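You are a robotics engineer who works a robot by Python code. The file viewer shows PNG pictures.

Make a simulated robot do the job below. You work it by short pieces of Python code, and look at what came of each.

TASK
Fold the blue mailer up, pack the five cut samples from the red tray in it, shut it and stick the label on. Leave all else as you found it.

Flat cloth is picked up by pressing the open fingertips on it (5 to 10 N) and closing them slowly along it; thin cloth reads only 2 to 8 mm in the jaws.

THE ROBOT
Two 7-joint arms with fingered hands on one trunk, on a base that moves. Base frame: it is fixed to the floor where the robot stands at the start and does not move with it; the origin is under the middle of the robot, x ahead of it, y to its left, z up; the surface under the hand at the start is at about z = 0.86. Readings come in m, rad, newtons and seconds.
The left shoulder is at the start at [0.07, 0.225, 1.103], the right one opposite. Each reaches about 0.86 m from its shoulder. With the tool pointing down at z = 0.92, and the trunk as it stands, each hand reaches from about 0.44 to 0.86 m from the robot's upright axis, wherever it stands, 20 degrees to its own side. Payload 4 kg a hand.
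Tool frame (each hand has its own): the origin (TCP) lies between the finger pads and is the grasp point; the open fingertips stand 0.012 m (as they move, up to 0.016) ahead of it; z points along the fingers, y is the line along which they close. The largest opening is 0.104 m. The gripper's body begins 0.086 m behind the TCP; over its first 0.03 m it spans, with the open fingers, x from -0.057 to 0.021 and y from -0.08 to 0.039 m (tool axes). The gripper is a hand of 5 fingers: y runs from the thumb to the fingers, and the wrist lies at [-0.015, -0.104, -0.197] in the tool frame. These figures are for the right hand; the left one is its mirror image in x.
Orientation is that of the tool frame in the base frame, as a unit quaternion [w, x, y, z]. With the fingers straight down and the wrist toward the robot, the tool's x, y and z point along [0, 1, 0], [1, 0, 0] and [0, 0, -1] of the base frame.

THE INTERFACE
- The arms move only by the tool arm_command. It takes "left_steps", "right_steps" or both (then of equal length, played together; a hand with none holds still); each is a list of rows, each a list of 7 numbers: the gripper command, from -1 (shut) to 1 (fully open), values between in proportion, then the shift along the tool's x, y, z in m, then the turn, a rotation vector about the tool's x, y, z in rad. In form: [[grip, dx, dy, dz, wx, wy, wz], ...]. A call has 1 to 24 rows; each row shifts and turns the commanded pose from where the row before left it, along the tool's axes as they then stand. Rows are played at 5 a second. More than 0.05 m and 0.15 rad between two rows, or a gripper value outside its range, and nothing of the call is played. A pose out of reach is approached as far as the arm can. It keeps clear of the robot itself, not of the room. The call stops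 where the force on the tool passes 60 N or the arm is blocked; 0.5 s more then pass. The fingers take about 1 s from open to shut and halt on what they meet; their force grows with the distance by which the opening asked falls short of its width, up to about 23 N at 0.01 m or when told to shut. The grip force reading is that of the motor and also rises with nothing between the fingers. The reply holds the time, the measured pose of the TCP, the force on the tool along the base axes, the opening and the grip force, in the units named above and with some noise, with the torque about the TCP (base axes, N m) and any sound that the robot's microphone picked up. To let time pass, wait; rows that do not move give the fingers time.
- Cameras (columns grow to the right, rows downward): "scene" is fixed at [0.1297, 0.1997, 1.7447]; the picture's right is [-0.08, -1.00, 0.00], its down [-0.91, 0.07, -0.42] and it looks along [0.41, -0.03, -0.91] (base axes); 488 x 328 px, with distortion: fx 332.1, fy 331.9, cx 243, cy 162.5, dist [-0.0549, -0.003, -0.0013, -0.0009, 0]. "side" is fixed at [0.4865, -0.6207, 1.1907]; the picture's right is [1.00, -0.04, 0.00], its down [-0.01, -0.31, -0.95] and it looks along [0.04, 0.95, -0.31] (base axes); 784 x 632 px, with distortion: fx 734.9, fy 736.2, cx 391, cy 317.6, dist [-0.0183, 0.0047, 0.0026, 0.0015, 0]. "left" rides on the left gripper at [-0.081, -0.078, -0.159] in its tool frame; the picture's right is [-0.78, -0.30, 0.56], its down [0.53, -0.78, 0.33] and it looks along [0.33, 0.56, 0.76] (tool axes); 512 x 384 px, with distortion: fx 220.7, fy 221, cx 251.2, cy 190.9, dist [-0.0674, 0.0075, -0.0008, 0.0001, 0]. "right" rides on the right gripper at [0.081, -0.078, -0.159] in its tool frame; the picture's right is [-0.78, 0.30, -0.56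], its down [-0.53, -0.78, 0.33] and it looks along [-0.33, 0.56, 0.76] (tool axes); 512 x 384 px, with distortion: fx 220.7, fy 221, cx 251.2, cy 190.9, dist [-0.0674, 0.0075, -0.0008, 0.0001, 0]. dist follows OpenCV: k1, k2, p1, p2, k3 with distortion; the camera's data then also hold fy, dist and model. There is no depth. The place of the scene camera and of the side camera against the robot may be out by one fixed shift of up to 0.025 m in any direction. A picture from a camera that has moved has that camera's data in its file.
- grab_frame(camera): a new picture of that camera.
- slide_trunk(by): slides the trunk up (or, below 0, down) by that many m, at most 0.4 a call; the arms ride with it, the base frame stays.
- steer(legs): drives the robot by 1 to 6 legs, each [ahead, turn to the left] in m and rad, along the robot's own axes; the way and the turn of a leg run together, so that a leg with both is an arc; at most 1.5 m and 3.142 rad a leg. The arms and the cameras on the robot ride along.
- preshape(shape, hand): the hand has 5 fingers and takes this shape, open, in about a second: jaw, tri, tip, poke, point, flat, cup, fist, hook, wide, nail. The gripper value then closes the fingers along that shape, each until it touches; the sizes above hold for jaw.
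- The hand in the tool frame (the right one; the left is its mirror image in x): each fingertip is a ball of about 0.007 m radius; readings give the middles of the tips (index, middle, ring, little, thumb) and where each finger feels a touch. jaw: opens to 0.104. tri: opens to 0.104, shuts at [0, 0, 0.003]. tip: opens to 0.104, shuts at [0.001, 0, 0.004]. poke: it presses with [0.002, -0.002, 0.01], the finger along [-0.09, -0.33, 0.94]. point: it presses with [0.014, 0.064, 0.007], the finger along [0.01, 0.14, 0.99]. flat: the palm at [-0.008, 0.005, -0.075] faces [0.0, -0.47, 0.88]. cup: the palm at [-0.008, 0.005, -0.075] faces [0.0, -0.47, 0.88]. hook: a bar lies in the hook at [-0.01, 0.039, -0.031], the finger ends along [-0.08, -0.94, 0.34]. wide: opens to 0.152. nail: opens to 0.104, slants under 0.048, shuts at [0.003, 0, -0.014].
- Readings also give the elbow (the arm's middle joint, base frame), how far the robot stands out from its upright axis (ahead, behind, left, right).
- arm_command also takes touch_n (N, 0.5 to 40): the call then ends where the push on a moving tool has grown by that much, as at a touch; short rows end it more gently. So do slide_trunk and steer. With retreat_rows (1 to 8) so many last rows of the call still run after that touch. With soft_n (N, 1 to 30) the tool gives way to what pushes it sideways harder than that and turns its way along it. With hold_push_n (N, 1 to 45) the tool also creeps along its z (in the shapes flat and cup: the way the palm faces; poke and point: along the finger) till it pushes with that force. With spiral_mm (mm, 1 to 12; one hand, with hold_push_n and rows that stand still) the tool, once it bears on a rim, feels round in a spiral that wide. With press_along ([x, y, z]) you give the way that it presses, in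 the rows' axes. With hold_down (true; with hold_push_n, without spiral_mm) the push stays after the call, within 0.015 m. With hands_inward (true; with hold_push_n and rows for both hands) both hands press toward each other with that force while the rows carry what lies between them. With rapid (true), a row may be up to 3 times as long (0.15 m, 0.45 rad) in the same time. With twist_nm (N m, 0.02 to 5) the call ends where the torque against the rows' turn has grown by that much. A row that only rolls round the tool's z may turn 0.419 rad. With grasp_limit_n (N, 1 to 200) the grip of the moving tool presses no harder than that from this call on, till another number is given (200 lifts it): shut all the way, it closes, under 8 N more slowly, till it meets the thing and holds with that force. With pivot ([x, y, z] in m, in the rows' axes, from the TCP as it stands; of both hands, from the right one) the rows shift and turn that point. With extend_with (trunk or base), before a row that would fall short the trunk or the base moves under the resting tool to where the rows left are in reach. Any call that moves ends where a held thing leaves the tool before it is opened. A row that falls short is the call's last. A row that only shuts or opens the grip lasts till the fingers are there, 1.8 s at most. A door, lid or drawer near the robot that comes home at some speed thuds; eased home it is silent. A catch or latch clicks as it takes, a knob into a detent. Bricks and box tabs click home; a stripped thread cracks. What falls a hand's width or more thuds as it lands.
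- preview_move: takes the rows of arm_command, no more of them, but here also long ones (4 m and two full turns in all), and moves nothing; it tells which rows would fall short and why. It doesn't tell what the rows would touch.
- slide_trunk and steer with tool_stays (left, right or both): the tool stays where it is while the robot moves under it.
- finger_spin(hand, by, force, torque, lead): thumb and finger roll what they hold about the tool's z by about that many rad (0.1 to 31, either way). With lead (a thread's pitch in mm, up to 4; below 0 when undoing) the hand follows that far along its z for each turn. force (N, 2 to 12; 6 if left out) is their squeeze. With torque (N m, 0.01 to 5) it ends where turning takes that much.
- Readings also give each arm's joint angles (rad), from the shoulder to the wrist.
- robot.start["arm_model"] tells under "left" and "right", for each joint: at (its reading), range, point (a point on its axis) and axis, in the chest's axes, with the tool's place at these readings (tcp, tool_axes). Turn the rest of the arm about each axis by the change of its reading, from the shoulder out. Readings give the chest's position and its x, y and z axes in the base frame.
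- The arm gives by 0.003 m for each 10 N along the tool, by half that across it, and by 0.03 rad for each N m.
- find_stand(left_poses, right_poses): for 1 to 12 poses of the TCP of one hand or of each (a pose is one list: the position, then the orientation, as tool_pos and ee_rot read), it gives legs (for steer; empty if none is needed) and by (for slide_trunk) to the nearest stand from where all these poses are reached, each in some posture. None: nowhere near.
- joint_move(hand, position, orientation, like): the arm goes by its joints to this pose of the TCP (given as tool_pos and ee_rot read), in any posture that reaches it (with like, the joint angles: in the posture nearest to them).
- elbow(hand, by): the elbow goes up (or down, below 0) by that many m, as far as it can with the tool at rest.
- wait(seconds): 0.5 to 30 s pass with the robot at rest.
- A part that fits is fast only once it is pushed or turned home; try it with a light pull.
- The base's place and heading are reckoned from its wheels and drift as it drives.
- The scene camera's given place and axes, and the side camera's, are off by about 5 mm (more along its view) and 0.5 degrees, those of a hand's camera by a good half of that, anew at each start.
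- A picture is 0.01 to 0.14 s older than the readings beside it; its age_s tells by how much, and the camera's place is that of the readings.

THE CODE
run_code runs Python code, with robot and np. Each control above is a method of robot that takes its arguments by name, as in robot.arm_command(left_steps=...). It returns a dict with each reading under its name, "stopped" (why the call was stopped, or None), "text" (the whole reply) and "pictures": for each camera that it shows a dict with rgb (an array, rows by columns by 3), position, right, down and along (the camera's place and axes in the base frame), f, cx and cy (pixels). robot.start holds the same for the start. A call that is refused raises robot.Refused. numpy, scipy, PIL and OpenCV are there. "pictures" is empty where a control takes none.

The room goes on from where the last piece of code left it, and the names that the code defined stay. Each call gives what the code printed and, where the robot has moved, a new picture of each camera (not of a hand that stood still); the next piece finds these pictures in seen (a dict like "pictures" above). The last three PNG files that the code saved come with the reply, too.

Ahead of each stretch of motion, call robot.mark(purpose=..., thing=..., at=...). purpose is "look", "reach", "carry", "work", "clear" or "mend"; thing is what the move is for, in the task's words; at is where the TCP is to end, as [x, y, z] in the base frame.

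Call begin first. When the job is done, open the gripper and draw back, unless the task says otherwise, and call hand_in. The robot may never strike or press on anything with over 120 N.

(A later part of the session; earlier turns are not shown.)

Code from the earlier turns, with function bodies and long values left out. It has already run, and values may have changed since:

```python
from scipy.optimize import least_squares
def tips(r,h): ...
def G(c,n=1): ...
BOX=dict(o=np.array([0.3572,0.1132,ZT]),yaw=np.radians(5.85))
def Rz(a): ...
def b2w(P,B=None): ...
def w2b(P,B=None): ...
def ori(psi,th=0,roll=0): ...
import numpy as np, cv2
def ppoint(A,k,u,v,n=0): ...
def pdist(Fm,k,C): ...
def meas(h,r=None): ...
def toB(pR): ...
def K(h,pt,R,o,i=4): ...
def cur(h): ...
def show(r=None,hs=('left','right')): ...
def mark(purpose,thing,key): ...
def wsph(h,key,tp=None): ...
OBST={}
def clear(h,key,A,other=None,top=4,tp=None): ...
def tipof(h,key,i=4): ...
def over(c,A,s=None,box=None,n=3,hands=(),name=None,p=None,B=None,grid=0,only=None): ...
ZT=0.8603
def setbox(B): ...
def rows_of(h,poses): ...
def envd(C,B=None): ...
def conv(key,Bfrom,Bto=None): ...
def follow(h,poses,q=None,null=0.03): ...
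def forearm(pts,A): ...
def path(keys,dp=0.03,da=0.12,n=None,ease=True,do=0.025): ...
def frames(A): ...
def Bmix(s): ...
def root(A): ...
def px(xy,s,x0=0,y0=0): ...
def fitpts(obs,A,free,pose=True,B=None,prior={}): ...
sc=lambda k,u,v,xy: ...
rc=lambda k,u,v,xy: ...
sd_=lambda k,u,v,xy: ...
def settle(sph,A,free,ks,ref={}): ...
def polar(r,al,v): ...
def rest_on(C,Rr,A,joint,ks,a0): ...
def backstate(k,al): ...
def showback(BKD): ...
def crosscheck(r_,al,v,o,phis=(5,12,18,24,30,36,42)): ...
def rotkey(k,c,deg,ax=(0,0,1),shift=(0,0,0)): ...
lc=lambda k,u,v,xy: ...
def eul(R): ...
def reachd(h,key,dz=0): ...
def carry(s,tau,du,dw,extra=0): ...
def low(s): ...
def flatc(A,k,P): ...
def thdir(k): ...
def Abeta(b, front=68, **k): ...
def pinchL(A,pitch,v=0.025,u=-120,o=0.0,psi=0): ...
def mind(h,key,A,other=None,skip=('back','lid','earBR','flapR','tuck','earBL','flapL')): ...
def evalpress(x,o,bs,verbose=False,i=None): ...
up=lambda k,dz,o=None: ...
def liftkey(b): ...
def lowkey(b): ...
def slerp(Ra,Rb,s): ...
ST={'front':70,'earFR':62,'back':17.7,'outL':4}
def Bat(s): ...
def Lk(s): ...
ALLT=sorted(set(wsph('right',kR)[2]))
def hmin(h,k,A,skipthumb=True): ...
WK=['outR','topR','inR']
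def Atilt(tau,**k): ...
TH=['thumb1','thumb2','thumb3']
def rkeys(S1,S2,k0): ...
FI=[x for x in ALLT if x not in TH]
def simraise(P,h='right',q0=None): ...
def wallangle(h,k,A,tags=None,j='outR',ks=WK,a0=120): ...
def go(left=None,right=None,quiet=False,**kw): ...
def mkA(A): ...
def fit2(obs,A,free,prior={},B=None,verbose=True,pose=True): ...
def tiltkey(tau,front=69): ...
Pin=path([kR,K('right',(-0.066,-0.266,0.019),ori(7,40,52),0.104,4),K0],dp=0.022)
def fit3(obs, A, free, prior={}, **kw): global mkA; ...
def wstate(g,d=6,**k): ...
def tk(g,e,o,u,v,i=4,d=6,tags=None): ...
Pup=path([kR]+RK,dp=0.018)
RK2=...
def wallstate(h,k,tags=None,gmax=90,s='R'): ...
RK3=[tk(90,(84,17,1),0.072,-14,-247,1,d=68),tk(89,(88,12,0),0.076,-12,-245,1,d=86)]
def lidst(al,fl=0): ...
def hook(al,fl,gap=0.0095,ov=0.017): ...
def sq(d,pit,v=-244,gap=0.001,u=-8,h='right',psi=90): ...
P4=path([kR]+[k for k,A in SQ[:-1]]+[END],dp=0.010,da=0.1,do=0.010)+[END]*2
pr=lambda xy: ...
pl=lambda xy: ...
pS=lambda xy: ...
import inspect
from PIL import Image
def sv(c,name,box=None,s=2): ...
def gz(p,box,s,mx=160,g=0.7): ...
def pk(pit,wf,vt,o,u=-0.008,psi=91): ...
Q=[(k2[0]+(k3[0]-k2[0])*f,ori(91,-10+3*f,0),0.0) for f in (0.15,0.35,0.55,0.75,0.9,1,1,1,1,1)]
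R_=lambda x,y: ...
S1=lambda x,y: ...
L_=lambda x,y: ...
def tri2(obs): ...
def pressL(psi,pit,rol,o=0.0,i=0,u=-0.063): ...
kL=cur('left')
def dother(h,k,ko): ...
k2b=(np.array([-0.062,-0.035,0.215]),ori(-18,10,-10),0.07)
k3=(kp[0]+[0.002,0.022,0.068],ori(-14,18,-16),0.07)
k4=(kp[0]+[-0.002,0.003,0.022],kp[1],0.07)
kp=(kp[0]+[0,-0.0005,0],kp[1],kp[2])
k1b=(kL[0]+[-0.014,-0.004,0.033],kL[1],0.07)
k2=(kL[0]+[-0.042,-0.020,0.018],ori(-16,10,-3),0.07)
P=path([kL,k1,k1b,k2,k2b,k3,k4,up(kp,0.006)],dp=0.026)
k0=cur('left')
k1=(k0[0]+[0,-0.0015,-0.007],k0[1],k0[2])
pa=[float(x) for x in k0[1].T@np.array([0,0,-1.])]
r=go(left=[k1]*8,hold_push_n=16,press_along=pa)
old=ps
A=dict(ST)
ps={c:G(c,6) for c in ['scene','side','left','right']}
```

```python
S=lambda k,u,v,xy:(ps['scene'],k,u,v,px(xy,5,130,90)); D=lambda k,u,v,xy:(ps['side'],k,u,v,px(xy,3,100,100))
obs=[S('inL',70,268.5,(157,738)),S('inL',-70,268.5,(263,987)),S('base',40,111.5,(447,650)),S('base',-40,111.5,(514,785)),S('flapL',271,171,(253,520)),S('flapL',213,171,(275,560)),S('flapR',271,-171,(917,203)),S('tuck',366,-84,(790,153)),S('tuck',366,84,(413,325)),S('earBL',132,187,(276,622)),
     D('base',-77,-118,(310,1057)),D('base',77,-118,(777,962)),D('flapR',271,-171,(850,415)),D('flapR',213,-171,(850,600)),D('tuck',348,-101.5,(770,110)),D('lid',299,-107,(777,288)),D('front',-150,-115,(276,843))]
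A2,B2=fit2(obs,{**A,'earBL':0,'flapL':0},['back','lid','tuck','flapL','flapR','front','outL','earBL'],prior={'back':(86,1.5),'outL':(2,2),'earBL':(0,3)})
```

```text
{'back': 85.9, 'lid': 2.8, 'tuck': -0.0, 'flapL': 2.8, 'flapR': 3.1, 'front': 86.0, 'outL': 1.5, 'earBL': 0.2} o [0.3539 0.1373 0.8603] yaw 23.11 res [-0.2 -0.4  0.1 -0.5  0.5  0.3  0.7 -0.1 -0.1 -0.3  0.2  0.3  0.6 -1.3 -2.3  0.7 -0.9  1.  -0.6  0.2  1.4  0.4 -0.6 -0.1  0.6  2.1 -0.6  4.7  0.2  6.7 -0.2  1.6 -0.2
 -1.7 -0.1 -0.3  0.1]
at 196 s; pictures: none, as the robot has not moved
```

```python
setbox(B2); ST.update({'front':86,'back':86,'lid':2.8,'tuck':0,'flapL':2.8,'flapR':3,'outL':1.5}); A=dict(ST)
def iskey(x): return isinstance(x,tuple) and len(x)==3 and isinstance(x[1],np.ndarray) and x[1].shape==(3,3)
for n,v in list(globals().items()):
    if isinstance(v,list) and len(v)>1 and all(iskey(x) for x in v) and not n.startswith('_'):
        print(n,len(v))
        if len(v)<16:
            for x in v: print('     ',np.round(x[0]*1e3),eul(x[1]),round(float(x[2]),3))
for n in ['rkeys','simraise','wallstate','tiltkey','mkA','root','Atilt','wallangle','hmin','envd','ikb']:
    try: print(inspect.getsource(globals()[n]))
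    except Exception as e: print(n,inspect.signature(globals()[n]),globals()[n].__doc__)
print(OBST.keys(),TH,FI,ALLT,WK)
```

```text
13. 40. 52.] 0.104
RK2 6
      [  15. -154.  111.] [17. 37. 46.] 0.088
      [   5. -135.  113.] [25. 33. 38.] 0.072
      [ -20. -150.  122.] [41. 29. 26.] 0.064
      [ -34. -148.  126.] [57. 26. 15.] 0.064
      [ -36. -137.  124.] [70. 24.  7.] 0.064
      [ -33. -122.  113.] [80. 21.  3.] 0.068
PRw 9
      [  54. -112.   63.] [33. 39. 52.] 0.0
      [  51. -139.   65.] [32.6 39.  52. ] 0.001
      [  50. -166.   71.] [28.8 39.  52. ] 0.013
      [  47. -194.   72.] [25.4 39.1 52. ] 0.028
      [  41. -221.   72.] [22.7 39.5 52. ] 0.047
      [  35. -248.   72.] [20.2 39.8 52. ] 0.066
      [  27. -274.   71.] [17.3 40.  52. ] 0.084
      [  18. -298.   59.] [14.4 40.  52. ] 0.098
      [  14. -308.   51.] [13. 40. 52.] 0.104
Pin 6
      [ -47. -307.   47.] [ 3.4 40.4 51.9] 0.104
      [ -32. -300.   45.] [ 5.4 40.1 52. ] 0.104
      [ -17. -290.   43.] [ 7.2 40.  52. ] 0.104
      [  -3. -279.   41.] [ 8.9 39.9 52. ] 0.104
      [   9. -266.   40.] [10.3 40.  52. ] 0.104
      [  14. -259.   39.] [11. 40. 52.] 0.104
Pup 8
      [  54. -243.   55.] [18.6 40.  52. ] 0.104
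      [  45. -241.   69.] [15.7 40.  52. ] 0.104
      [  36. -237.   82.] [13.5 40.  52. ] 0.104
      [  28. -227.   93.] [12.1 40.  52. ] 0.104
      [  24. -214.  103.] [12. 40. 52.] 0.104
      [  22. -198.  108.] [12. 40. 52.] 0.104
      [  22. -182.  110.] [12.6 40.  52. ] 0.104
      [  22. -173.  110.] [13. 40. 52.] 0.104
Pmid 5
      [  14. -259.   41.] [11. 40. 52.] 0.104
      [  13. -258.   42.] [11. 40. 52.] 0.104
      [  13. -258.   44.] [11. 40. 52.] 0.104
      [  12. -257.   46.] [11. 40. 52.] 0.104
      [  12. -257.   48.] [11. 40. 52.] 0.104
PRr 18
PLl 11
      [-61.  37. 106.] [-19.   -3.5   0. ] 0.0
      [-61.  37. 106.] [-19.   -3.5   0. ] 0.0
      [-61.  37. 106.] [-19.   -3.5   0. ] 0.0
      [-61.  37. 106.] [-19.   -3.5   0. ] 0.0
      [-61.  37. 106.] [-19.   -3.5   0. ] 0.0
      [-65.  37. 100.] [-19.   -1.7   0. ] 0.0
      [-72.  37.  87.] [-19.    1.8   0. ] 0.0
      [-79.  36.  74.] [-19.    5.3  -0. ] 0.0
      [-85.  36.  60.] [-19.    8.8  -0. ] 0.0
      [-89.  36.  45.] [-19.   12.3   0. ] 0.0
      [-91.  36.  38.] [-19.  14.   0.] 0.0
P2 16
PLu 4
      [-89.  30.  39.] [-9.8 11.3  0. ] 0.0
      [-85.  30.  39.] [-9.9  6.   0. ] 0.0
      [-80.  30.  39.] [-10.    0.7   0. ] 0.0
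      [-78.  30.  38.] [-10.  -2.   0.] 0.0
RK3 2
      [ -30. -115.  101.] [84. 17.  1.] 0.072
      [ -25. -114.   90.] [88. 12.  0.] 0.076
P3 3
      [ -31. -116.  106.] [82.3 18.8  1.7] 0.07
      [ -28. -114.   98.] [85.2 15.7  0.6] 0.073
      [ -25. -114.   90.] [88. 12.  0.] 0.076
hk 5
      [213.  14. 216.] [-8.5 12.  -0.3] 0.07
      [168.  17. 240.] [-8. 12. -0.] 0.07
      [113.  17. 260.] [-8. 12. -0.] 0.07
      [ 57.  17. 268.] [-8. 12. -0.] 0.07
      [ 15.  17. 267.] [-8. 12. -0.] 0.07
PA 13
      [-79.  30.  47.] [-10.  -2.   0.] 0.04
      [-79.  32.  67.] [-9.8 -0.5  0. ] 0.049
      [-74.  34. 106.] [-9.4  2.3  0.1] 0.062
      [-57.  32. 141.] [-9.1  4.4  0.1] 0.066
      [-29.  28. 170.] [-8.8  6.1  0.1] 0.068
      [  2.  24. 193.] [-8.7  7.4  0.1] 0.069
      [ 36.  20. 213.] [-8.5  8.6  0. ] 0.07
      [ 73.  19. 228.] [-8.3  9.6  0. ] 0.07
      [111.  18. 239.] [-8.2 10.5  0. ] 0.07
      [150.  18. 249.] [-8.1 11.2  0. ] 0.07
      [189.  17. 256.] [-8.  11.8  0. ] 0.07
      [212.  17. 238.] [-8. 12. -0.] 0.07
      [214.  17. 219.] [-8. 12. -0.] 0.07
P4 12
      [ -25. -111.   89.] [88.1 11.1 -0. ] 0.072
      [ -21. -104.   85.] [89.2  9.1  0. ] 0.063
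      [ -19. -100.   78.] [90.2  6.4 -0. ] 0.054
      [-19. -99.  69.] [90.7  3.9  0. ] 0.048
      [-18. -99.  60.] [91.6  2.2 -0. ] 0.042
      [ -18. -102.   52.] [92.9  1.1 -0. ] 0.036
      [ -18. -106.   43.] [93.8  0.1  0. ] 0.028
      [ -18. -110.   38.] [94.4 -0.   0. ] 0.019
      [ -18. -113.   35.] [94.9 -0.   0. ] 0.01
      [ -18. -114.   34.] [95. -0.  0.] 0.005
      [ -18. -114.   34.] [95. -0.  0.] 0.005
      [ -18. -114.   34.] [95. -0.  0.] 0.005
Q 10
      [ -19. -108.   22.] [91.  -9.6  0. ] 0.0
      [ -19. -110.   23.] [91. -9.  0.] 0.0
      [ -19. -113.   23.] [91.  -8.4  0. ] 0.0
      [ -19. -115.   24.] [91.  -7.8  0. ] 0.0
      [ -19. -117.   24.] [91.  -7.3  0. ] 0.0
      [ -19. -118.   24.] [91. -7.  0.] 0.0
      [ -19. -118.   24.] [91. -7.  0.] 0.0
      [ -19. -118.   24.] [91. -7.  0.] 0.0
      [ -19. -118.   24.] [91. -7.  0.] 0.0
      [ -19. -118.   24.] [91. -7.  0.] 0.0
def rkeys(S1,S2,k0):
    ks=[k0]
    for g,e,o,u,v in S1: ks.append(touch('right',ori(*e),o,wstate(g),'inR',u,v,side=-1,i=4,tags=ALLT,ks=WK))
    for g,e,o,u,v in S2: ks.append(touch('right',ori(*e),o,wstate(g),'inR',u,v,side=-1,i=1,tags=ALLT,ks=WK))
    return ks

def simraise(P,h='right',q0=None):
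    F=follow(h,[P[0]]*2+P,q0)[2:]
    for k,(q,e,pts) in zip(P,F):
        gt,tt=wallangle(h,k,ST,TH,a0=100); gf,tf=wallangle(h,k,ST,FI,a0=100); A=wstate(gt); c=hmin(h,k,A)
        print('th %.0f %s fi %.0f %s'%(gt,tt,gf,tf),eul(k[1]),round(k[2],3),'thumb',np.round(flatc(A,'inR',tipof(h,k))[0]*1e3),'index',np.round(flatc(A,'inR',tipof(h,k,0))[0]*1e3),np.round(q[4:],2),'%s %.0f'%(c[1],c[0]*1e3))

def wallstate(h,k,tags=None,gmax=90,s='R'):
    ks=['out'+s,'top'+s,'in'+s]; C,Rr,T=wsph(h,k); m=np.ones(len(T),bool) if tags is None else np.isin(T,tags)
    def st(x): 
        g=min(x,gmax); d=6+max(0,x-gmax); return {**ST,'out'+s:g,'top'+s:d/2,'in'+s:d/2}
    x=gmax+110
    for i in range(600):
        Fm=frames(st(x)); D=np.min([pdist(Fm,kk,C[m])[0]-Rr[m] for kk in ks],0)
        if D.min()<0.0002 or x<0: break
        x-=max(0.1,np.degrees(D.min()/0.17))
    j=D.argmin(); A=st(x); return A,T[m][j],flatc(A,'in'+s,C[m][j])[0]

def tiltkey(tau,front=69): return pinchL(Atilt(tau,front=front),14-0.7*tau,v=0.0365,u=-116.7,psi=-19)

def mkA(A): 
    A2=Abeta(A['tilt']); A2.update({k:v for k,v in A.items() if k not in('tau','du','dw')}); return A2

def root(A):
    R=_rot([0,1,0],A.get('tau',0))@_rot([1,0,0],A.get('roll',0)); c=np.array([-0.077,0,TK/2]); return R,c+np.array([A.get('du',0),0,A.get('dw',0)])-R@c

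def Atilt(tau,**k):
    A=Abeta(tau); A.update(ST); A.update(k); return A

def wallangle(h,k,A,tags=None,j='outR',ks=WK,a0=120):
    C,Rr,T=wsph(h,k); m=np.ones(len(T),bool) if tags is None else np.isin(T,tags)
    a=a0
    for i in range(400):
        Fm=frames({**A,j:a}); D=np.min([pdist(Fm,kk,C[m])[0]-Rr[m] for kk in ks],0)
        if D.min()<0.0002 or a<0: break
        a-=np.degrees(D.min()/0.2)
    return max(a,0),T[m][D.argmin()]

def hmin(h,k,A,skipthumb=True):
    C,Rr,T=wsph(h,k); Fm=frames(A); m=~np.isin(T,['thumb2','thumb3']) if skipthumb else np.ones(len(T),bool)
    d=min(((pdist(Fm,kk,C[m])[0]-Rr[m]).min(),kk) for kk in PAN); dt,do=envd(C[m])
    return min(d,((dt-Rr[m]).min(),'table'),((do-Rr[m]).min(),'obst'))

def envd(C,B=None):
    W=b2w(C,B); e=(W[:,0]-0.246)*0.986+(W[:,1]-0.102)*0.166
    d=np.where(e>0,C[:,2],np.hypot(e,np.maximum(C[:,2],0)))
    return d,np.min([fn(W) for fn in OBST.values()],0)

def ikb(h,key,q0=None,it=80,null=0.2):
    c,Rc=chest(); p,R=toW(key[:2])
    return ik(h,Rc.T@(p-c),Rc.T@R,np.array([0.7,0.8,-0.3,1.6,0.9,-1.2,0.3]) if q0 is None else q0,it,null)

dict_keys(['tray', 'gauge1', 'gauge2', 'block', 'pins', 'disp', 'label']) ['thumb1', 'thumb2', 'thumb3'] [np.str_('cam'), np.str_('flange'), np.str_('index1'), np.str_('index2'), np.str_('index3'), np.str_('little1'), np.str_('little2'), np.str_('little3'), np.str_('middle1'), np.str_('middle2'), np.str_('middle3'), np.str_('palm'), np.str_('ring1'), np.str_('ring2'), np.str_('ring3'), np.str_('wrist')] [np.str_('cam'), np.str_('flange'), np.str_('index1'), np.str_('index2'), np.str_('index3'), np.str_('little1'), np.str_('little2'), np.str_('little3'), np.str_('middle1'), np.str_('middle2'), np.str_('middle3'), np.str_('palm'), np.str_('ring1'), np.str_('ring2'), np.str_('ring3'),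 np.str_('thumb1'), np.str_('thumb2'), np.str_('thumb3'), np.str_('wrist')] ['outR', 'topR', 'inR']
at 196 s; pictures: none, as the robot has not moved
```

```python
def mir(k):
    M=np.diag([1,-1,1.]); return (k[0]*[1,-1,1],M@k[1]@np.diag([-1,1,1.]),k[2])
def earpt(which,a,r,w,gap=0.0084):
    kk='earBL' if which=='B' else 'earFL'; A2={**ST,kk:a}; u=(77+w)*(1 if which=='B' else -1)
    n=frames(A2)[kk][0][:,2]; return ppoint(A2,kk,u,115+r)-n*gap
def two(pi,pt,roll,h='left'):
    "pose with the index tip at pi and the thumb tip at pt"
    def rs(x):
        k=K(h,pi,ori(x[0],x[1],roll),x[2]/100,0); return (tipof(h,k)-pt)*100
    s=least_squares(rs,[-10,0,8.],bounds=([-90,-60,0],[90,60,10.4])); k=K(h,pi,ori(s.x[0],s.x[1],roll),s.x[2]/100,0); return k
RO=-20
def earangle(h,k,kk,A,tags=None):
    C,Rr,T=wsph(h,k); m=np.ones(len(T),bool) if tags is None else np.isin(T,tags)
    for a in np.arange(150,-5,-1.0):
        D=pdist(frames({**A,kk:a}),kk,C[m])[0]-Rr[m]
        if D.min()<0: return a,T[m][D.argmin()]
    return -5,None
EK=[K('left',np.array([0.100,0.205,0.052]),ori(-24,-4,RO),0.1,0),
    K('left',earpt('B',-2,62,46),ori(-24,-6,RO),0.104,0),
    K('left',earpt('B',30,62,46),ori(-24,-9,RO),0.104,0),
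    K('left',earpt('B',60,63,46),ori(-22,-12,RO),0.104,0),
    two(earpt('B',85,65,46),np.array([-0.097,0.168,0.080]),RO),
    two(earpt('B',85,65,46),np.array([-0.097,0.163,0.048]),RO),
    two(earpt('B',85,62,45),earpt('F',30,52,44),RO),
    two(earpt('B',90,58,45),earpt('F',62,54,44),RO),
    two(earpt('B',105,56,45),earpt('F',98,55,44),RO),
    two(earpt('B',130,55,45),earpt('F',130,55,44),RO)]
AN=[(0,0),(0,0),(30,0),(60,0),(85,0),(85,0),(85,30),(90,62),(105,98),(130,130)]
for k,(b,f) in zip(EK,AN):
    A2={**ST,'earBL':b,'earFL':f}
    print(np.round(k[0]*1e3),eul(k[1]),round(k[2],3),'th',np.round(tipof('left',k)*1e3),'ix',np.round(tipof('left',k,0)*1e3),clear('left',k,A2,None,top=5))
```

```text
[ 52. 235.  57.] [-24.  -4. -20.] 0.1 th [ -0. 259.  58.] ix [100. 205.  52.] earBL/index3 18 earBL/index2 24 table/ring3 35 block/little3 39 inL/thumb3 45
[ 41. 208.  53.] [-24.  -6. -20.] 0.104 th [-12. 234.  57.] ix [ 91. 177.  47.] earBL/index3 2 earBL/index2 2 flapL/index1 26 table/ring3 29 outL/middle3 33
[  8. 205.  58.] [-24.  -9. -20.] 0.104 th [-45. 231.  65.] ix [ 57. 173.  49.] earBL/index3 0 earBL/index2 3 inL/ring3 27 topL/ring3 27 outL/middle3 28
[-19. 185.  63.] [-22. -12. -20.] 0.104 th [-71. 210.  73.] ix [ 30. 154.  51.] earBL/index3 -0 earBL/index2 4 earFL/thumb3 23 outL/ring3 28 topL/ring3 30
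[-37. 151.  67.] [-10.8 -14.8 -20. ] 0.104 th [-92. 166.  79.] ix [ 16. 129.  52.] earBL/index3 -0 earBL/index2 4 earFL/thumb3 7 earFL/thumb2 20 outL/ring3 30
[-39. 150.  51.] [-14.2   1.4 -20. ] 0.104 th [-97. 163.  48.] ix [ 16. 129.  52.] earFL/thumb2 -3 earFL/thumb3 -2 earBL/index3 -0 earBL/index2 5 outL/ring3 32
[-20. 150.  50.] [-20.5   2.  -20. ] 0.074 th [-61. 164.  47.] ix [ 19. 129.  51.] earBL/index3 -1 earFL/thumb3 -0 earBL/index2 2 earFL/thumb2 4 outL/ring3 29
[ -6. 139.  51.] [-17.4   0.8 -20. ] 0.049 th [-36. 148.  48.] ix [ 22. 123.  50.] earBL/index3 -1 earFL/thumb3 0 earBL/index2 1 earFL/thumb2 8 flapL/middle1 23
[ -0. 116.  52.] [ -1.2  -0.1 -20. ] 0.035 th [-25. 116.  49.] ix [ 24. 109.  50.] earBL/index3 -1 earFL/thumb3 -0 earBL/index2 0 earFL/thumb2 3 flapL/middle1 24
[-0. 90. 51.] [  5.3  -0.1 -20. ] 0.051 th [-33.  86.  49.] ix [33. 86. 50.] earFL/thumb2 -2 earFL/thumb3 -2 earBL/index2 -2 earBL/index3 -1 flapL/middle1 21
at 196 s; pictures: none, as the robot has not moved
```

```python
EK=[K('left',np.array([0.101,0.203,0.052]),ori(-22,-4,RO),0.104,0),
    K('left',earpt('B',-2,62,46),ori(-22,-5,RO),0.104,0),
    K('left',earpt('B',30,62,46),ori(-21,-9,RO),0.104,0),
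    K('left',earpt('B',60,63,46),ori(-18,-14,RO),0.104,0),
    two(earpt('B',83,65,46),np.array([-0.097,0.168,0.081]),RO),
    two(earpt('B',83,65,47),np.array([-0.097,0.163,0.052]),RO),
    two(earpt('B',78,62,45),earpt('F',30,54,44),RO),
    K('left',earpt('B',78,52,44),ori(-4,1,RO),0.051,0),
    K('left',earpt('B',130,55,44),ori(5,0,RO),0.051,0)]
Bnow=dict(o=BOX['o'].copy(),yaw=BOX['yaw'])
exitk=[(EK[-1][0]+[0,0.065,0.008],ori(0,5,-24),0.06),(np.array([-0.02,0.25,0.10]),ori(-3,25,-40),0.09),mir(Pin[0])]
seq=EK+exitk+[mir(k) for k in Pin[1:]]+[mir(k) for k in Pup[2:]]+[mir(k) for k in RK2]+[mir(k) for k in RK3]+[mir(k) for k in P4[2:8:2]]+[mir(k2)if False else mir(Q[0]),mir(Q[-1])]
q0=np.array([0.7,0.6,-0.9,1.7,0.3,-1.3,0.9])
for o_,yw in [((0.40,0.04),-10),((0.40,0.04),-3),((0.39,0.04),5),((0.43,0.04),-3)]:
    setbox(dict(o=[*o_,ZT],yaw=np.radians(yw)))
    P=path(seq,dp=0.03,da=0.15); F=follow('left',[P[0]]*3+P,q0)[3:]; Qs=np.array([f[0] for f in F])
    print(o_,yw,'err %.3f'%max(f[1] for f in F),'min',np.round(Qs.min(0),2),'max',np.round(Qs.max(0),2),'step',np.round(np.abs(np.diff(Qs,axis=0)).max(0),2),'min|j6| %.2f'%np.abs(Qs[:,5]).min())
    print('   env',min(((envd(wsph('left',k)[0])[1]-wsph('left',k)[1]).min()) for k in P))
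setbox(Bnow)
```

```text
(0.4, 0.04) -10 err 0.000 min [-0.05  0.45 -1.02  1.1   0.7  -1.46 -1.33] max [ 0.9   1.05 -0.04  1.79  2.22 -0.26  0.83] step [0.26 0.16 0.32 0.15 0.44 0.18 0.39] min|j6| 0.26
   env 0.00653902808061585
(0.4, 0.04) -3 err 0.000 min [-0.1   0.46 -2.26  1.31 -0.84 -1.14 -0.15] max [ 1.6   1.12 -0.5   1.88  1.43  0.73  1.86] step [0.34 0.09 0.39 0.13 0.21 0.21 0.27] min|j6| 0.00
   env 0.00653902808061585
(0.39, 0.04) 5 err 0.000 min [-0.49  0.45 -2.42  1.57 -0.83 -1.14  0.13] max [1.7  1.18 0.01 2.07 1.3  0.52 2.01] step [0.33 0.15 0.34 0.1  0.17 0.17 0.27] min|j6| 0.01
   env 0.01709053056638754
(0.43, 0.04) -3 err 0.000 min [ 0.15  0.4  -2.24  1.15 -0.77 -1.16 -0.22] max [ 1.62  1.11 -0.72  1.78  1.44  0.81  1.77] step [0.31 0.09 0.37 0.14 0.21 0.23 0.27] min|j6| 0.00
   env 0.006680989130884794
at 196 s; pictures: none, as the robot has not moved
```

```python
BOX2=dict(o=np.array([0.40,0.03,ZT]),yaw=np.radians(-10)); setbox(BOX2)
P=path(seq,dp=0.03,da=0.15); F=follow('left',[P[0]]*3+P,q0)[3:]
for k,f in zip(P,F):
    C,Rr,T=wsph('left',k); W=b2w(C); best=min(((fn(W)-Rr).min(),nm,T[(fn(W)-Rr).argmin()]) for nm,fn in OBST.items())
    print(np.round(k[0]*1e3),eul(k[1]),'%s/%s %.0f'%(best[1],best[2],best[0]*1e3),np.round(f[0],2),'fore %.0f %s'%(forearm(f[2],ST)[0]*1e3,forearm(f[2],ST)[1]))
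setbox(Bnow)
```

```text
[ 47. 218.  54.] [-22.1  -4.2 -20. ] gauge1/palm 121 [ 0.9   0.58 -0.89  1.12  1.48 -1.1  -0.34] fore 144 flapL
[ 25. 205.  54.] [-21.6  -6.6 -20. ] gauge1/palm 140 [ 0.87  0.63 -0.92  1.24  1.45 -1.12 -0.23] fore 139 flapL
[ -3. 199.  61.] [-20.4 -10.7 -20. ] gauge1/little1 158 [ 0.86  0.68 -0.94  1.36  1.43 -1.16 -0.13] fore 143 flapL
[-23. 178.  65.] [-17.2 -14.2 -20. ] gauge1/little1 184 [ 0.86  0.7  -0.97  1.48  1.38 -1.19  0.04] fore 138 flapL
[-37. 152.  67.] [ -9.6 -15.2 -20. ] gauge1/palm 209 [ 0.83  0.73 -1.    1.62  1.27 -1.15  0.3 ] fore 141 flapL
[-39. 151.  60.] [-11.2  -6.3 -20.2] pins/flange 211 [ 0.73  0.8  -0.97  1.72  1.2  -0.98  0.31] fore 160 earFL
[-34. 152.  52.] [-14.1   0.7 -20. ] block/flange 198 [ 0.66  0.82 -0.95  1.73  1.18 -0.84  0.25] fore 148 earFL
[-18. 155.  50.] [-16.7   1.9 -20. ] pins/flange 195 [ 0.69  0.79 -0.95  1.65  1.25 -0.83  0.14] fore 146 earFL
[ -4. 149.  50.] [ -8.7   1.5 -20. ] gauge1/little1 198 [ 0.69  0.76 -0.96  1.67  1.07 -0.82  0.38] fore 137 earFL
[ -1. 130.  49.] [ -0.7   0.6 -20. ] gauge1/little1 212 [ 0.66  0.71 -0.96  1.74  0.84 -0.88  0.67] fore 127 earFL
[ -0. 100.  50.] [  3.7   0.1 -19.9] gauge1/little1 238 [ 0.64  0.65 -0.96  1.78  0.68 -0.96  0.84] fore 121 earFL
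[ -0. 109.  52.] [  3.3   1.4 -21.1] gauge1/little1 229 [ 0.63  0.68 -0.95  1.79  0.7  -0.91  0.83] fore 122 earFL
[ -0. 138.  55.] [  1.    3.5 -22.8] gauge1/little1 203 [ 0.63  0.75 -0.93  1.76  0.83 -0.8   0.72] fore 129 earFL
[ -1. 167.  61.] [ -0.5   6.5 -25.3] gauge1/little1 178 [ 0.61  0.83 -0.91  1.74  0.96 -0.68  0.61] fore 144 earFL
[ -4. 193.  74.] [ -1.2  11.2 -29.2] gauge1/little1 161 [ 0.57  0.91 -0.88  1.74  1.1  -0.54  0.52] fore 162 earFL
[-10. 218.  89.] [ -1.9  16.9 -33.9] pins/palm 140 [ 0.52  1.   -0.86  1.74  1.3  -0.38  0.39] fore 154 obst
[-18. 245. 100.] [ -2.8  23.7 -39. ] pins/palm 114 [ 0.43  1.06 -0.81  1.72  1.74 -0.22  0.02] fore 131 obst
[-28. 270.  91.] [ -3.2  30.  -43.9] pins/palm 81 [ 0.15  0.94 -0.46  1.65  2.07 -0.29 -0.41] fore 97 obst
[-38. 290.  72.] [ -3.2  35.4 -48.1] pins/palm 49 [ 0.    0.77 -0.22  1.57  2.17 -0.4  -0.62] fore 58 obst
[-47. 307.  49.] [ -3.4  40.2 -51.8] block/flange 12 [-0.05  0.61 -0.05  1.47  2.21 -0.52 -0.76] fore 19 obst
[-23. 294.  44.] [ -6.4  40.  -52. ] block/wrist 9 [ 0.05  0.58 -0.1   1.38  2.16 -0.58 -0.75] fore 14 obst
[ -0. 276.  41.] [ -9.3  39.9 -52. ] block/wrist 7 [ 0.13  0.53 -0.14  1.31  2.11 -0.62 -0.74] fore 11 obst
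[ 19. 254.  41.] [-11.6  40.  -52. ] block/wrist 11 [ 0.19  0.5  -0.18  1.27  2.07 -0.64 -0.72] fore 15 obst
[ 32. 244.  65.] [-13.1  40.  -52. ] block/wrist 37 [ 0.24  0.52 -0.22  1.31  2.02 -0.62 -0.62] fore 42 obst
[ 31. 231.  89.] [-12.5  40.  -52. ] block/wrist 64 [ 0.22  0.56 -0.26  1.44  1.95 -0.53 -0.49] fore 69 obst
[ 23. 208. 105.] [-12.  40. -52.] block/wrist 87 [ 0.18  0.61 -0.32  1.57  1.87 -0.43 -0.34] fore 88 obst
[ 22. 179. 110.] [-12.7  40.  -52. ] block/wrist 105 [ 0.19  0.62 -0.39  1.63  1.78 -0.35 -0.24] fore 99 obst
[ 17. 158. 110.] [-15.8  37.9 -47.7] block/wrist 120 [ 0.23  0.65 -0.45  1.66  1.72 -0.38 -0.21] fore 111 obst
[ 11. 143. 111.] [-20.2  35.2 -42.5] block/wrist 135 [ 0.28  0.67 -0.5   1.67  1.68 -0.47 -0.23] fore 121 obst
[  5. 135. 113.] [-25.4  32.9 -37.7] block/wrist 148 [ 0.34  0.68 -0.52  1.66  1.69 -0.58 -0.31] fore 131 obst
[ -5. 141. 116.] [-31.3  31.2 -33. ] block/wrist 154 [ 0.38  0.7  -0.52  1.64  1.75 -0.71 -0.43] fore 138 obst
[-16. 149. 120.] [-37.6  29.7 -28.4] pins/wrist 156 [ 0.42  0.72 -0.51  1.62  1.8  -0.84 -0.55] fore 146 obst
[-24. 150. 123.] [-44.   28.4 -23.9] pins/wrist 161 [ 0.47  0.72 -0.52  1.59  1.82 -0.95 -0.66] fore 154 obst
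[-30. 150. 125.] [-50.6  27.1 -19.3] pins/wrist 168 [ 0.51  0.71 -0.53  1.57  1.82 -1.05 -0.76] fore 160 obst
[-34. 148. 126.] [-57.3  25.9 -14.8] pins/wrist 175 [ 0.56  0.69 -0.55  1.54  1.83 -1.15 -0.87] fore 164 obst
[-36. 143. 125.] [-64.2  25.1 -10.3] pins/wrist 182 [ 0.6   0.67 -0.57  1.51  1.83 -1.23 -0.98] fore 167 obst
[-36. 135. 123.] [-71.4  23.7  -6.4] pins/wrist 192 [ 0.65  0.64 -0.61  1.48  1.82 -1.31 -1.09] fore 168 flapL
[-34. 123. 115.] [-78.9  21.6  -3.5] pins/wrist 202 [ 0.7   0.59 -0.66  1.42  1.8  -1.38 -1.19] fore 144 flapL
[-29. 115.  99.] [-84.6  16.3  -0.8] pins/wrist 220 [ 0.76  0.54 -0.74  1.38  1.73 -1.42 -1.26] fore 117 flapL
[-22. 109.  85.] [-89.    9.7   0.1] gauge1/wrist 242 [ 0.83  0.5  -0.82  1.34  1.65 -1.45 -1.28] fore 92 flapL
[-18. 100.  68.] [-91.    3.7   0. ] tray/ring2 242 [ 0.86  0.46 -0.9   1.33  1.57 -1.44 -1.26] fore 71 flapL
[-18. 106.  41.] [-93.7  -0.4  -0. ] gauge1/wrist 241 [ 0.87  0.44 -0.96  1.28  1.52 -1.43 -1.32] fore 53 flapL
[-19. 107.  24.] [-91.4  -8.3  -0. ] tray/little1 243 [ 0.88  0.44 -1.04  1.32  1.39 -1.39 -1.2 ] fore 49 flapL
[-19. 118.  24.] [-91.  -7.   0.] gauge1/wrist 246 [ 0.88  0.46 -1.02  1.31  1.43 -1.39 -1.23] fore 52 flapL
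at 196 s; pictures: none, as the robot has not moved
```

```python
setbox(Bnow); A=dict(ST)
kR0=cur('right'); kL0=cur('left'); cp=np.array([kR0[0][0],-0.114,0.015])
e0=eul(kR0[1]); print('right',np.round(kR0[0]*1e3,1),e0,'meas',np.round(toB(meas('right'))[0]*1e3,1))
def boxat(f):
    g=np.clip((f-0.12)/0.88,0,1); yw=Bnow['yaw']+(BOX2['yaw']-Bnow['yaw'])*g
    pw=b2w(cp,Bnow)*(1-f)+b2w(cp,BOX2)*f; o=pw-Rz(yw)@cp; o[2]=ZT; return dict(o=o,yaw=yw)
N=14; fs=[0,0]+[ (1-np.cos(np.pi*i/(N-2)))/2*0.6+0.4*i/(N-2) for i in range(1,N-1)]
hd=np.radians(e0[0]); axp=(np.sin(hd),-np.cos(hd),0)
PRm=[]
for f in fs:
    kk=rotkey(kR0,cp,10*f,ax=axp); PRm.append(conv((kk[0]+[0,0,0.0005],kk[1],0.0),boxat(f),Bnow))
print(eul(conv(PRm[-1],Bnow,BOX2)[1]),np.round(conv(PRm[-1],Bnow,BOX2)[0]*1e3,1))
hov=K('left',np.array([0.055,0.228,0.098]),ori(-22,-2,RO),0.104,0)
w=lambda k:conv(k,BOX2,Bnow)
kl1=up(kL0,0.030); kl2=(kL0[0]+[0.0,0.03,0.075],ori(-18,20,-18),0.075)
kl3=w((np.array([-0.055,0.10,0.150]),ori(-10,8,-18),0.09))
PLm=path([kL0,kl1,kl2,kl3,w(hov)],n=N)
FL=follow('left',PLm); FR=follow('right',PRm)
for f,kl,kr,a,b in zip(fs,PLm,PRm,FL,FR):
    Bf=boxat(f); setbox(Bf); k=conv(kl,Bnow,Bf); kr2=conv((kr[0],kr[1],0.008),Bnow,Bf)
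    cs=b2w(np.array([ppoint(A,'inL',u,272) for u in np.linspace(-70,70,8)]))
    s=clear('left',k,A,kr2,top=2)+' | R '+clear('right',kr2,{**A},None,top=30).replace('  ',' ').split('tray')[-1][:16]
    setbox(Bnow); print('%.2f'%f,'clamp %.0f'%(np.linalg.norm(cs[:,:2]-[0.298,0.422],axis=1).min()*1e3),'ymax %.3f'%cs[:,1].max(),s,np.round(a[0][3:],2),np.round(b[0][3:],2))
print(robot.preview_move(left_steps=rows_of('left',PLm),right_steps=rows_of('right',PRm))['text'])
```

```text
right [ -19.8 -117.6   18. ] [ 89.2 -12.    0. ] meas [ -20.8 -116.8   18.6]
[89.2 -2.  -0. ] [ -19.8 -118.1   17.8]
0.00 clamp 15 ymax 0.415 topR/index3 3 inR/index3 4 | R /thumb2 156 flap [ 2.09 -0.51 -1.66  1.8 ] [ 1.39  1.84 -0.87 -0.97]
0.00 clamp 15 ymax 0.415 other:palm/ring3 9 topR/middle3 30 | R /thumb2 156 flap [ 2.19 -0.47 -1.69  1.71] [ 1.39  1.82 -0.88 -0.97]
0.04 clamp 17 ymax 0.410 other:palm/middle3 17 front/middle3 58 | R /thumb2 152 flap [ 2.32 -0.33 -1.66  1.63] [ 1.41  1.8  -0.9  -0.97]
0.11 clamp 21 ymax 0.404 other:palm/index3 24 front/thumb3 60 | R /thumb2 146 flap [ 2.4  -0.13 -1.54  1.57] [ 1.42  1.79 -0.91 -0.98]
0.19 clamp 32 ymax 0.398 other:palm/index3 34 front/thumb3 53 | R /thumb2 137 flap [ 2.39  0.1  -1.34  1.49] [ 1.46  1.76 -0.89 -0.94]
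0.28 clamp 45 ymax 0.391 other:palm/index3 49 front/thumb3 51 | R /thumb2 127 flap [ 2.33  0.34 -1.12  1.35] [ 1.5   1.73 -0.86 -0.89]
0.39 clamp 57 ymax 0.381 lid/little2 26 lid/little3 27 | R /thumb2 117 flap [ 2.23  0.59 -0.93  1.16] [ 1.55  1.7  -0.83 -0.82]
0.50 clamp 69 ymax 0.368 lid/little2 8 lid/little3 8 | R /thumb2 105 flap [ 2.12  0.85 -0.8   0.93] [ 1.59  1.66 -0.8  -0.75]
0.61 clamp 79 ymax 0.353 flapL/little2 -4 flapL/little3 -3 | R /thumb2 94 tuck/ [ 1.99  1.12 -0.73  0.66] [ 1.64  1.62 -0.76 -0.68]
0.72 clamp 87 ymax 0.337 flapL/little2 -10 flapL/little3 -8 | R /thumb2 84 tuck/ [ 1.86  1.38 -0.72  0.38] [ 1.68  1.58 -0.73 -0.61]
0.81 clamp 100 ymax 0.329 flapL/ring2 -9 flapL/ring3 -9 | R /thumb2 75 tuck/ [ 1.72  1.58 -0.75  0.12] [ 1.72  1.54 -0.69 -0.55]
0.89 clamp 115 ymax 0.321 flapL/index2 10 flapL/index3 10 | R /thumb2 67 tuck/ [ 1.57  1.72 -0.82 -0.09] [ 1.75  1.5  -0.67 -0.49]
0.96 clamp 128 ymax 0.315 flapL/index2 41 flapL/index3 41 | R /thumb2 61 tuck/ [ 1.42  1.81 -0.89 -0.25] [ 1.77  1.46 -0.65 -0.44]
1.00 clamp 138 ymax 0.310 earBL/index3 53 flapL/index2 62 | R /thumb2 57 lid/l [ 1.35  1.83 -0.92 -0.32] [ 1.79  1.44 -0.64 -0.41]
every row is in reach
left fingertips at the last pose, as now bent (base frame): [[0.482, 0.253, 0.957], [0.488, 0.269, 0.952], [0.497, 0.282, 0.95], [0.509, 0.298, 0.957], [0.411, 0.306, 0.96]]
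right fingertips at the last pose, as now bent (base frame): [[0.358, -0.069, 0.873], [0.374, -0.071, 0.875], [0.39, -0.074, 0.877], [0.405, -0.076, 0.89], [0.358, -0.091, 0.876]]
at 196 s; pictures: scene, side
```

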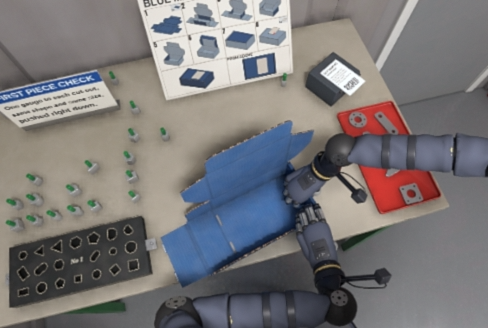

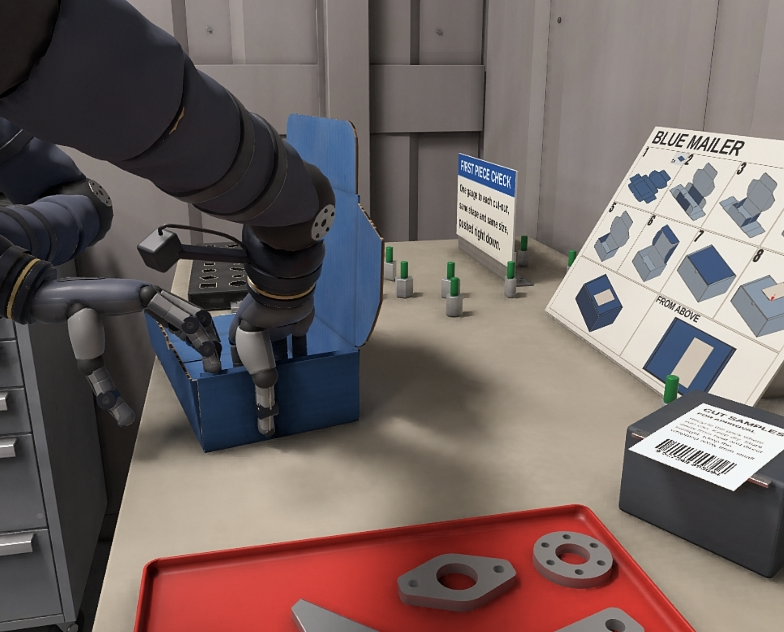

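```python
hov=K('left',np.array([0.045,0.226,0.098]),ori(-22,-2,RO),0.104,0)
kl2=(kL0[0]+[0.003,0.028,0.070],ori(-14,20,-18),0.076); kl3=(np.array([-0.072,0.09,0.145]),ori(-14,9,-19),0.09); kl4=(np.array([-0.040,0.20,0.130]),ori(-19,2,-20),0.10)
N=16; fs=[0,0]+[ (1-np.cos(np.pi*i/11))/2*0.6+0.4*i/11 for i in range(1,12)]+[1,1,1]
PRm=[]
for f in fs:
    kk=rotkey(kR0,cp,10*f,ax=axp); PRm.append(conv((kk[0]+[0,0,0.0005],kk[1],0.0),boxat(f),Bnow))
PLb=path([kL0,kl1,kl2,kl3,kl4,hov],n=N); PLm=[conv(k,boxat(f),Bnow) for k,f in zip(PLb,fs)]
FL=follow('left',PLm)
for f,kl,kr,a in zip(fs,PLm,PRm,FL):
    Bf=boxat(f); setbox(Bf); k=conv(kl,Bnow,Bf); kr2=conv((kr[0],kr[1],0.008),Bnow,Bf)
    s=clear('left',k,A,kr2,top=2)
    setbox(Bnow); print('%.2f'%f,np.round(b2w(kl[0]),3),s,np.round(a[0],2))
print(robot.preview_move(left_steps=rows_of('left',PLm),right_steps=rows_of('right',PRm))['text'][:200])
```

```text
0.00 [0.299 0.002 0.93 ] topR/index3 2 inR/index3 3 [ 0.59  0.34 -1.58  2.09 -0.52 -1.66  1.81]
0.00 [0.298 0.005 0.959] other:palm/ring3 9 topR/middle3 27 [ 0.6   0.34 -1.52  2.17 -0.48 -1.7   1.72]
0.05 [0.292 0.017 0.981] other:palm/middle3 13 topR/middle3 52 [ 0.6   0.38 -1.44  2.27 -0.37 -1.71  1.64]
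0.12 [0.283 0.036 0.991] other:palm/index3 24 front/middle3 63 [ 0.59  0.45 -1.38  2.36 -0.28 -1.71  1.6 ]
0.21 [0.278 0.06  0.997] other:palm/index3 41 front/thumb3 66 [ 0.59  0.58 -1.32  2.44 -0.16 -1.61  1.57]
0.32 [0.277 0.085 1.   ] other:palm/index3 62 front/thumb3 67 [ 0.61  0.72 -1.26  2.48 -0.02 -1.47  1.54]
0.44 [0.281 0.109 1.003] front/thumb3 67 front/thumb2 85 [ 0.65  0.87 -1.21  2.49  0.14 -1.28  1.49]
0.56 [0.291 0.132 1.005] front/thumb3 67 earFL/thumb3 83 [ 0.7   1.   -1.18  2.44  0.32 -1.08  1.39]
0.68 [0.307 0.154 1.005] front/thumb3 66 earFL/thumb3 70 [ 0.78  1.09 -1.18  2.36  0.54 -0.9   1.23]
0.79 [0.327 0.175 1.004] front/thumb3 64 earFL/thumb3 66 [ 0.88  1.13 -1.21  2.24  0.8  -0.77  0.99]
0.88 [0.349 0.194 1.001] earFL/thumb3 63 flapL/little3 67 [ 0.98  1.13 -1.27  2.09  1.1  -0.69  0.68]
0.95 [0.372 0.213 0.997] flapL/middle2 58 flapL/middle3 59 [ 1.04  1.09 -1.3   1.93  1.38 -0.69  0.35]
1.00 [0.394 0.232 0.991] flapL/middle2 52 flapL/middle3 52 [ 1.08  1.04 -1.3   1.77  1.6  -0.75  0.09]
1.00 [0.411 0.255 0.982] flapL/middle2 54 flapL/middle3 54 [ 1.08  1.01 -1.29  1.63  1.71 -0.82 -0.08]
1.00 [0.428 0.273 0.968] flapL/index2 59 flapL/index3 59 [ 1.08  0.95 -1.27  1.48  1.78 -0.88 -0.23]
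1.00 [0.438 0.282 0.961] earBL/index3 57 flapL/index2 64 [ 1.08  0.91 -1.26  1.4   1.8  -0.92 -0.29]
every row is in reach
left fingertips at the last pose, as now bent (base frame): [[0.472, 0.253, 0.958], [0.478, 0.268, 0.952], [0.486, 0.282, 0.95], [0.499, 0.297, 0.957], [0.401, 0.306, 0.96]]
righ
at 196 s; pictures: scene, side
```

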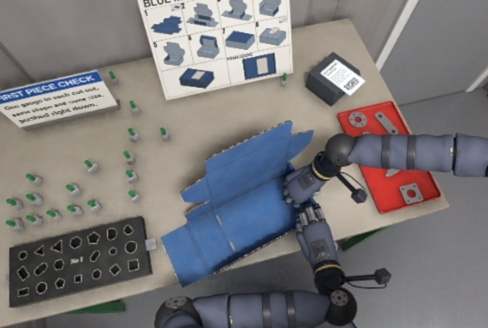

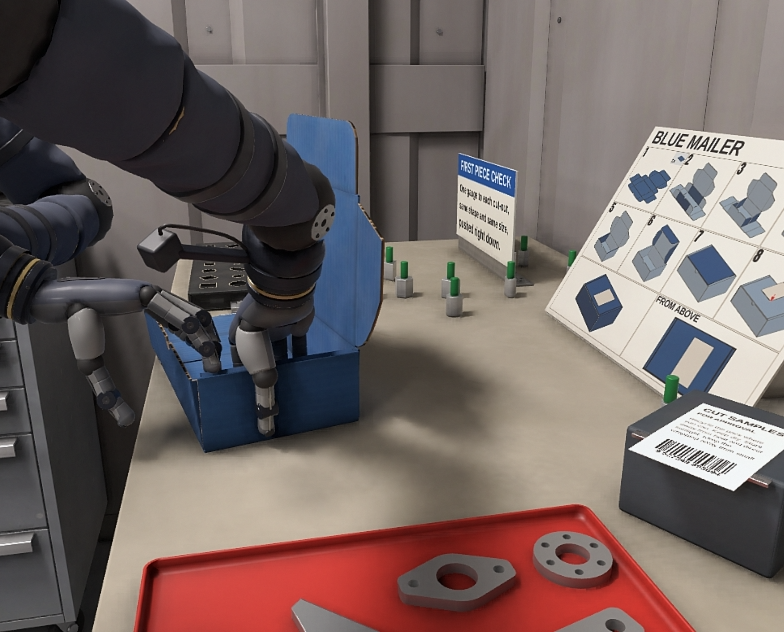

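```python
kl2=(kL0[0]+[0.005,0.032,0.070],ori(-14,20,-18),0.076); kl3=(np.array([-0.055,0.09,0.143]),ori(-14,9,-19),0.09); kl4=(np.array([-0.028,0.20,0.128]),ori(-19,2,-20),0.10)
PLb=path([kL0,kl1,kl2,kl3,kl4,hov],n=N); PLm=[conv(k,boxat(f),Bnow) for k,f in zip(PLb,fs)]
print(min(dother('left',a,(b[0],b[1],0.008))[0] for a,b in zip(PLm,PRm)))
mark('carry','blue mailer',PRm[-1])
r=go(left=PLm,right=PRm,grasp_limit_n=200,quiet=True)
setbox(BOX2); show()
ps={c:G(c,4) for c in ['scene','side','left','right']}
over('scene',A,s=5,box=(150,70,370,280),name='a.png',p=ps['scene'])
over('left',A,s=2.2,name='b.png',p=ps['left'])
```

```text
0.008817684647317138
t 199.8 stopped: None
left tcp [ -5.4 258.3  99.3] err [ 1.4  3.4 -1.4] rot err 0.009 F [-1.2  0.2  0.2] open 0.1031 ff 0.0 
    thumb [-60.  279.7 100.2] index [ 45.2 229.4  96. ] q [ 1.14  0.92 -1.36  1.39  1.87 -0.88 -0.32] elbow [0.11 0.5  1.2 ]
right tcp [ -20.2 -115.9   16.8] err [-0.4  2.2 -1. ] rot err 0.008 F [-0.2 -0.8  0.1] open 0.0112 ff 23.1 
    thumb [ -20.9 -121.6   16.3] index [ -26.6 -102.7   13.5] q [ 1.41  0.8  -2.05  1.79  1.56 -0.44 -0.39] elbow [ 0.24 -0.42  1.24]
   | right_touch: [[0.0069, 0.0093, 0.0039], [-0.0103, 0.0093, 0.003], [-0.0284, 0.0085, 0.0002], -, [0.0015, -0.0002, 0.0012]]
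   | left joints allow a turn about the tool's z of: [1.222, -2.967]
   | right joints allow a turn about the tool's z of: [0.0, 0.0]
at 200 s; pictures: scene, right, left, side, a.png, b.png
```

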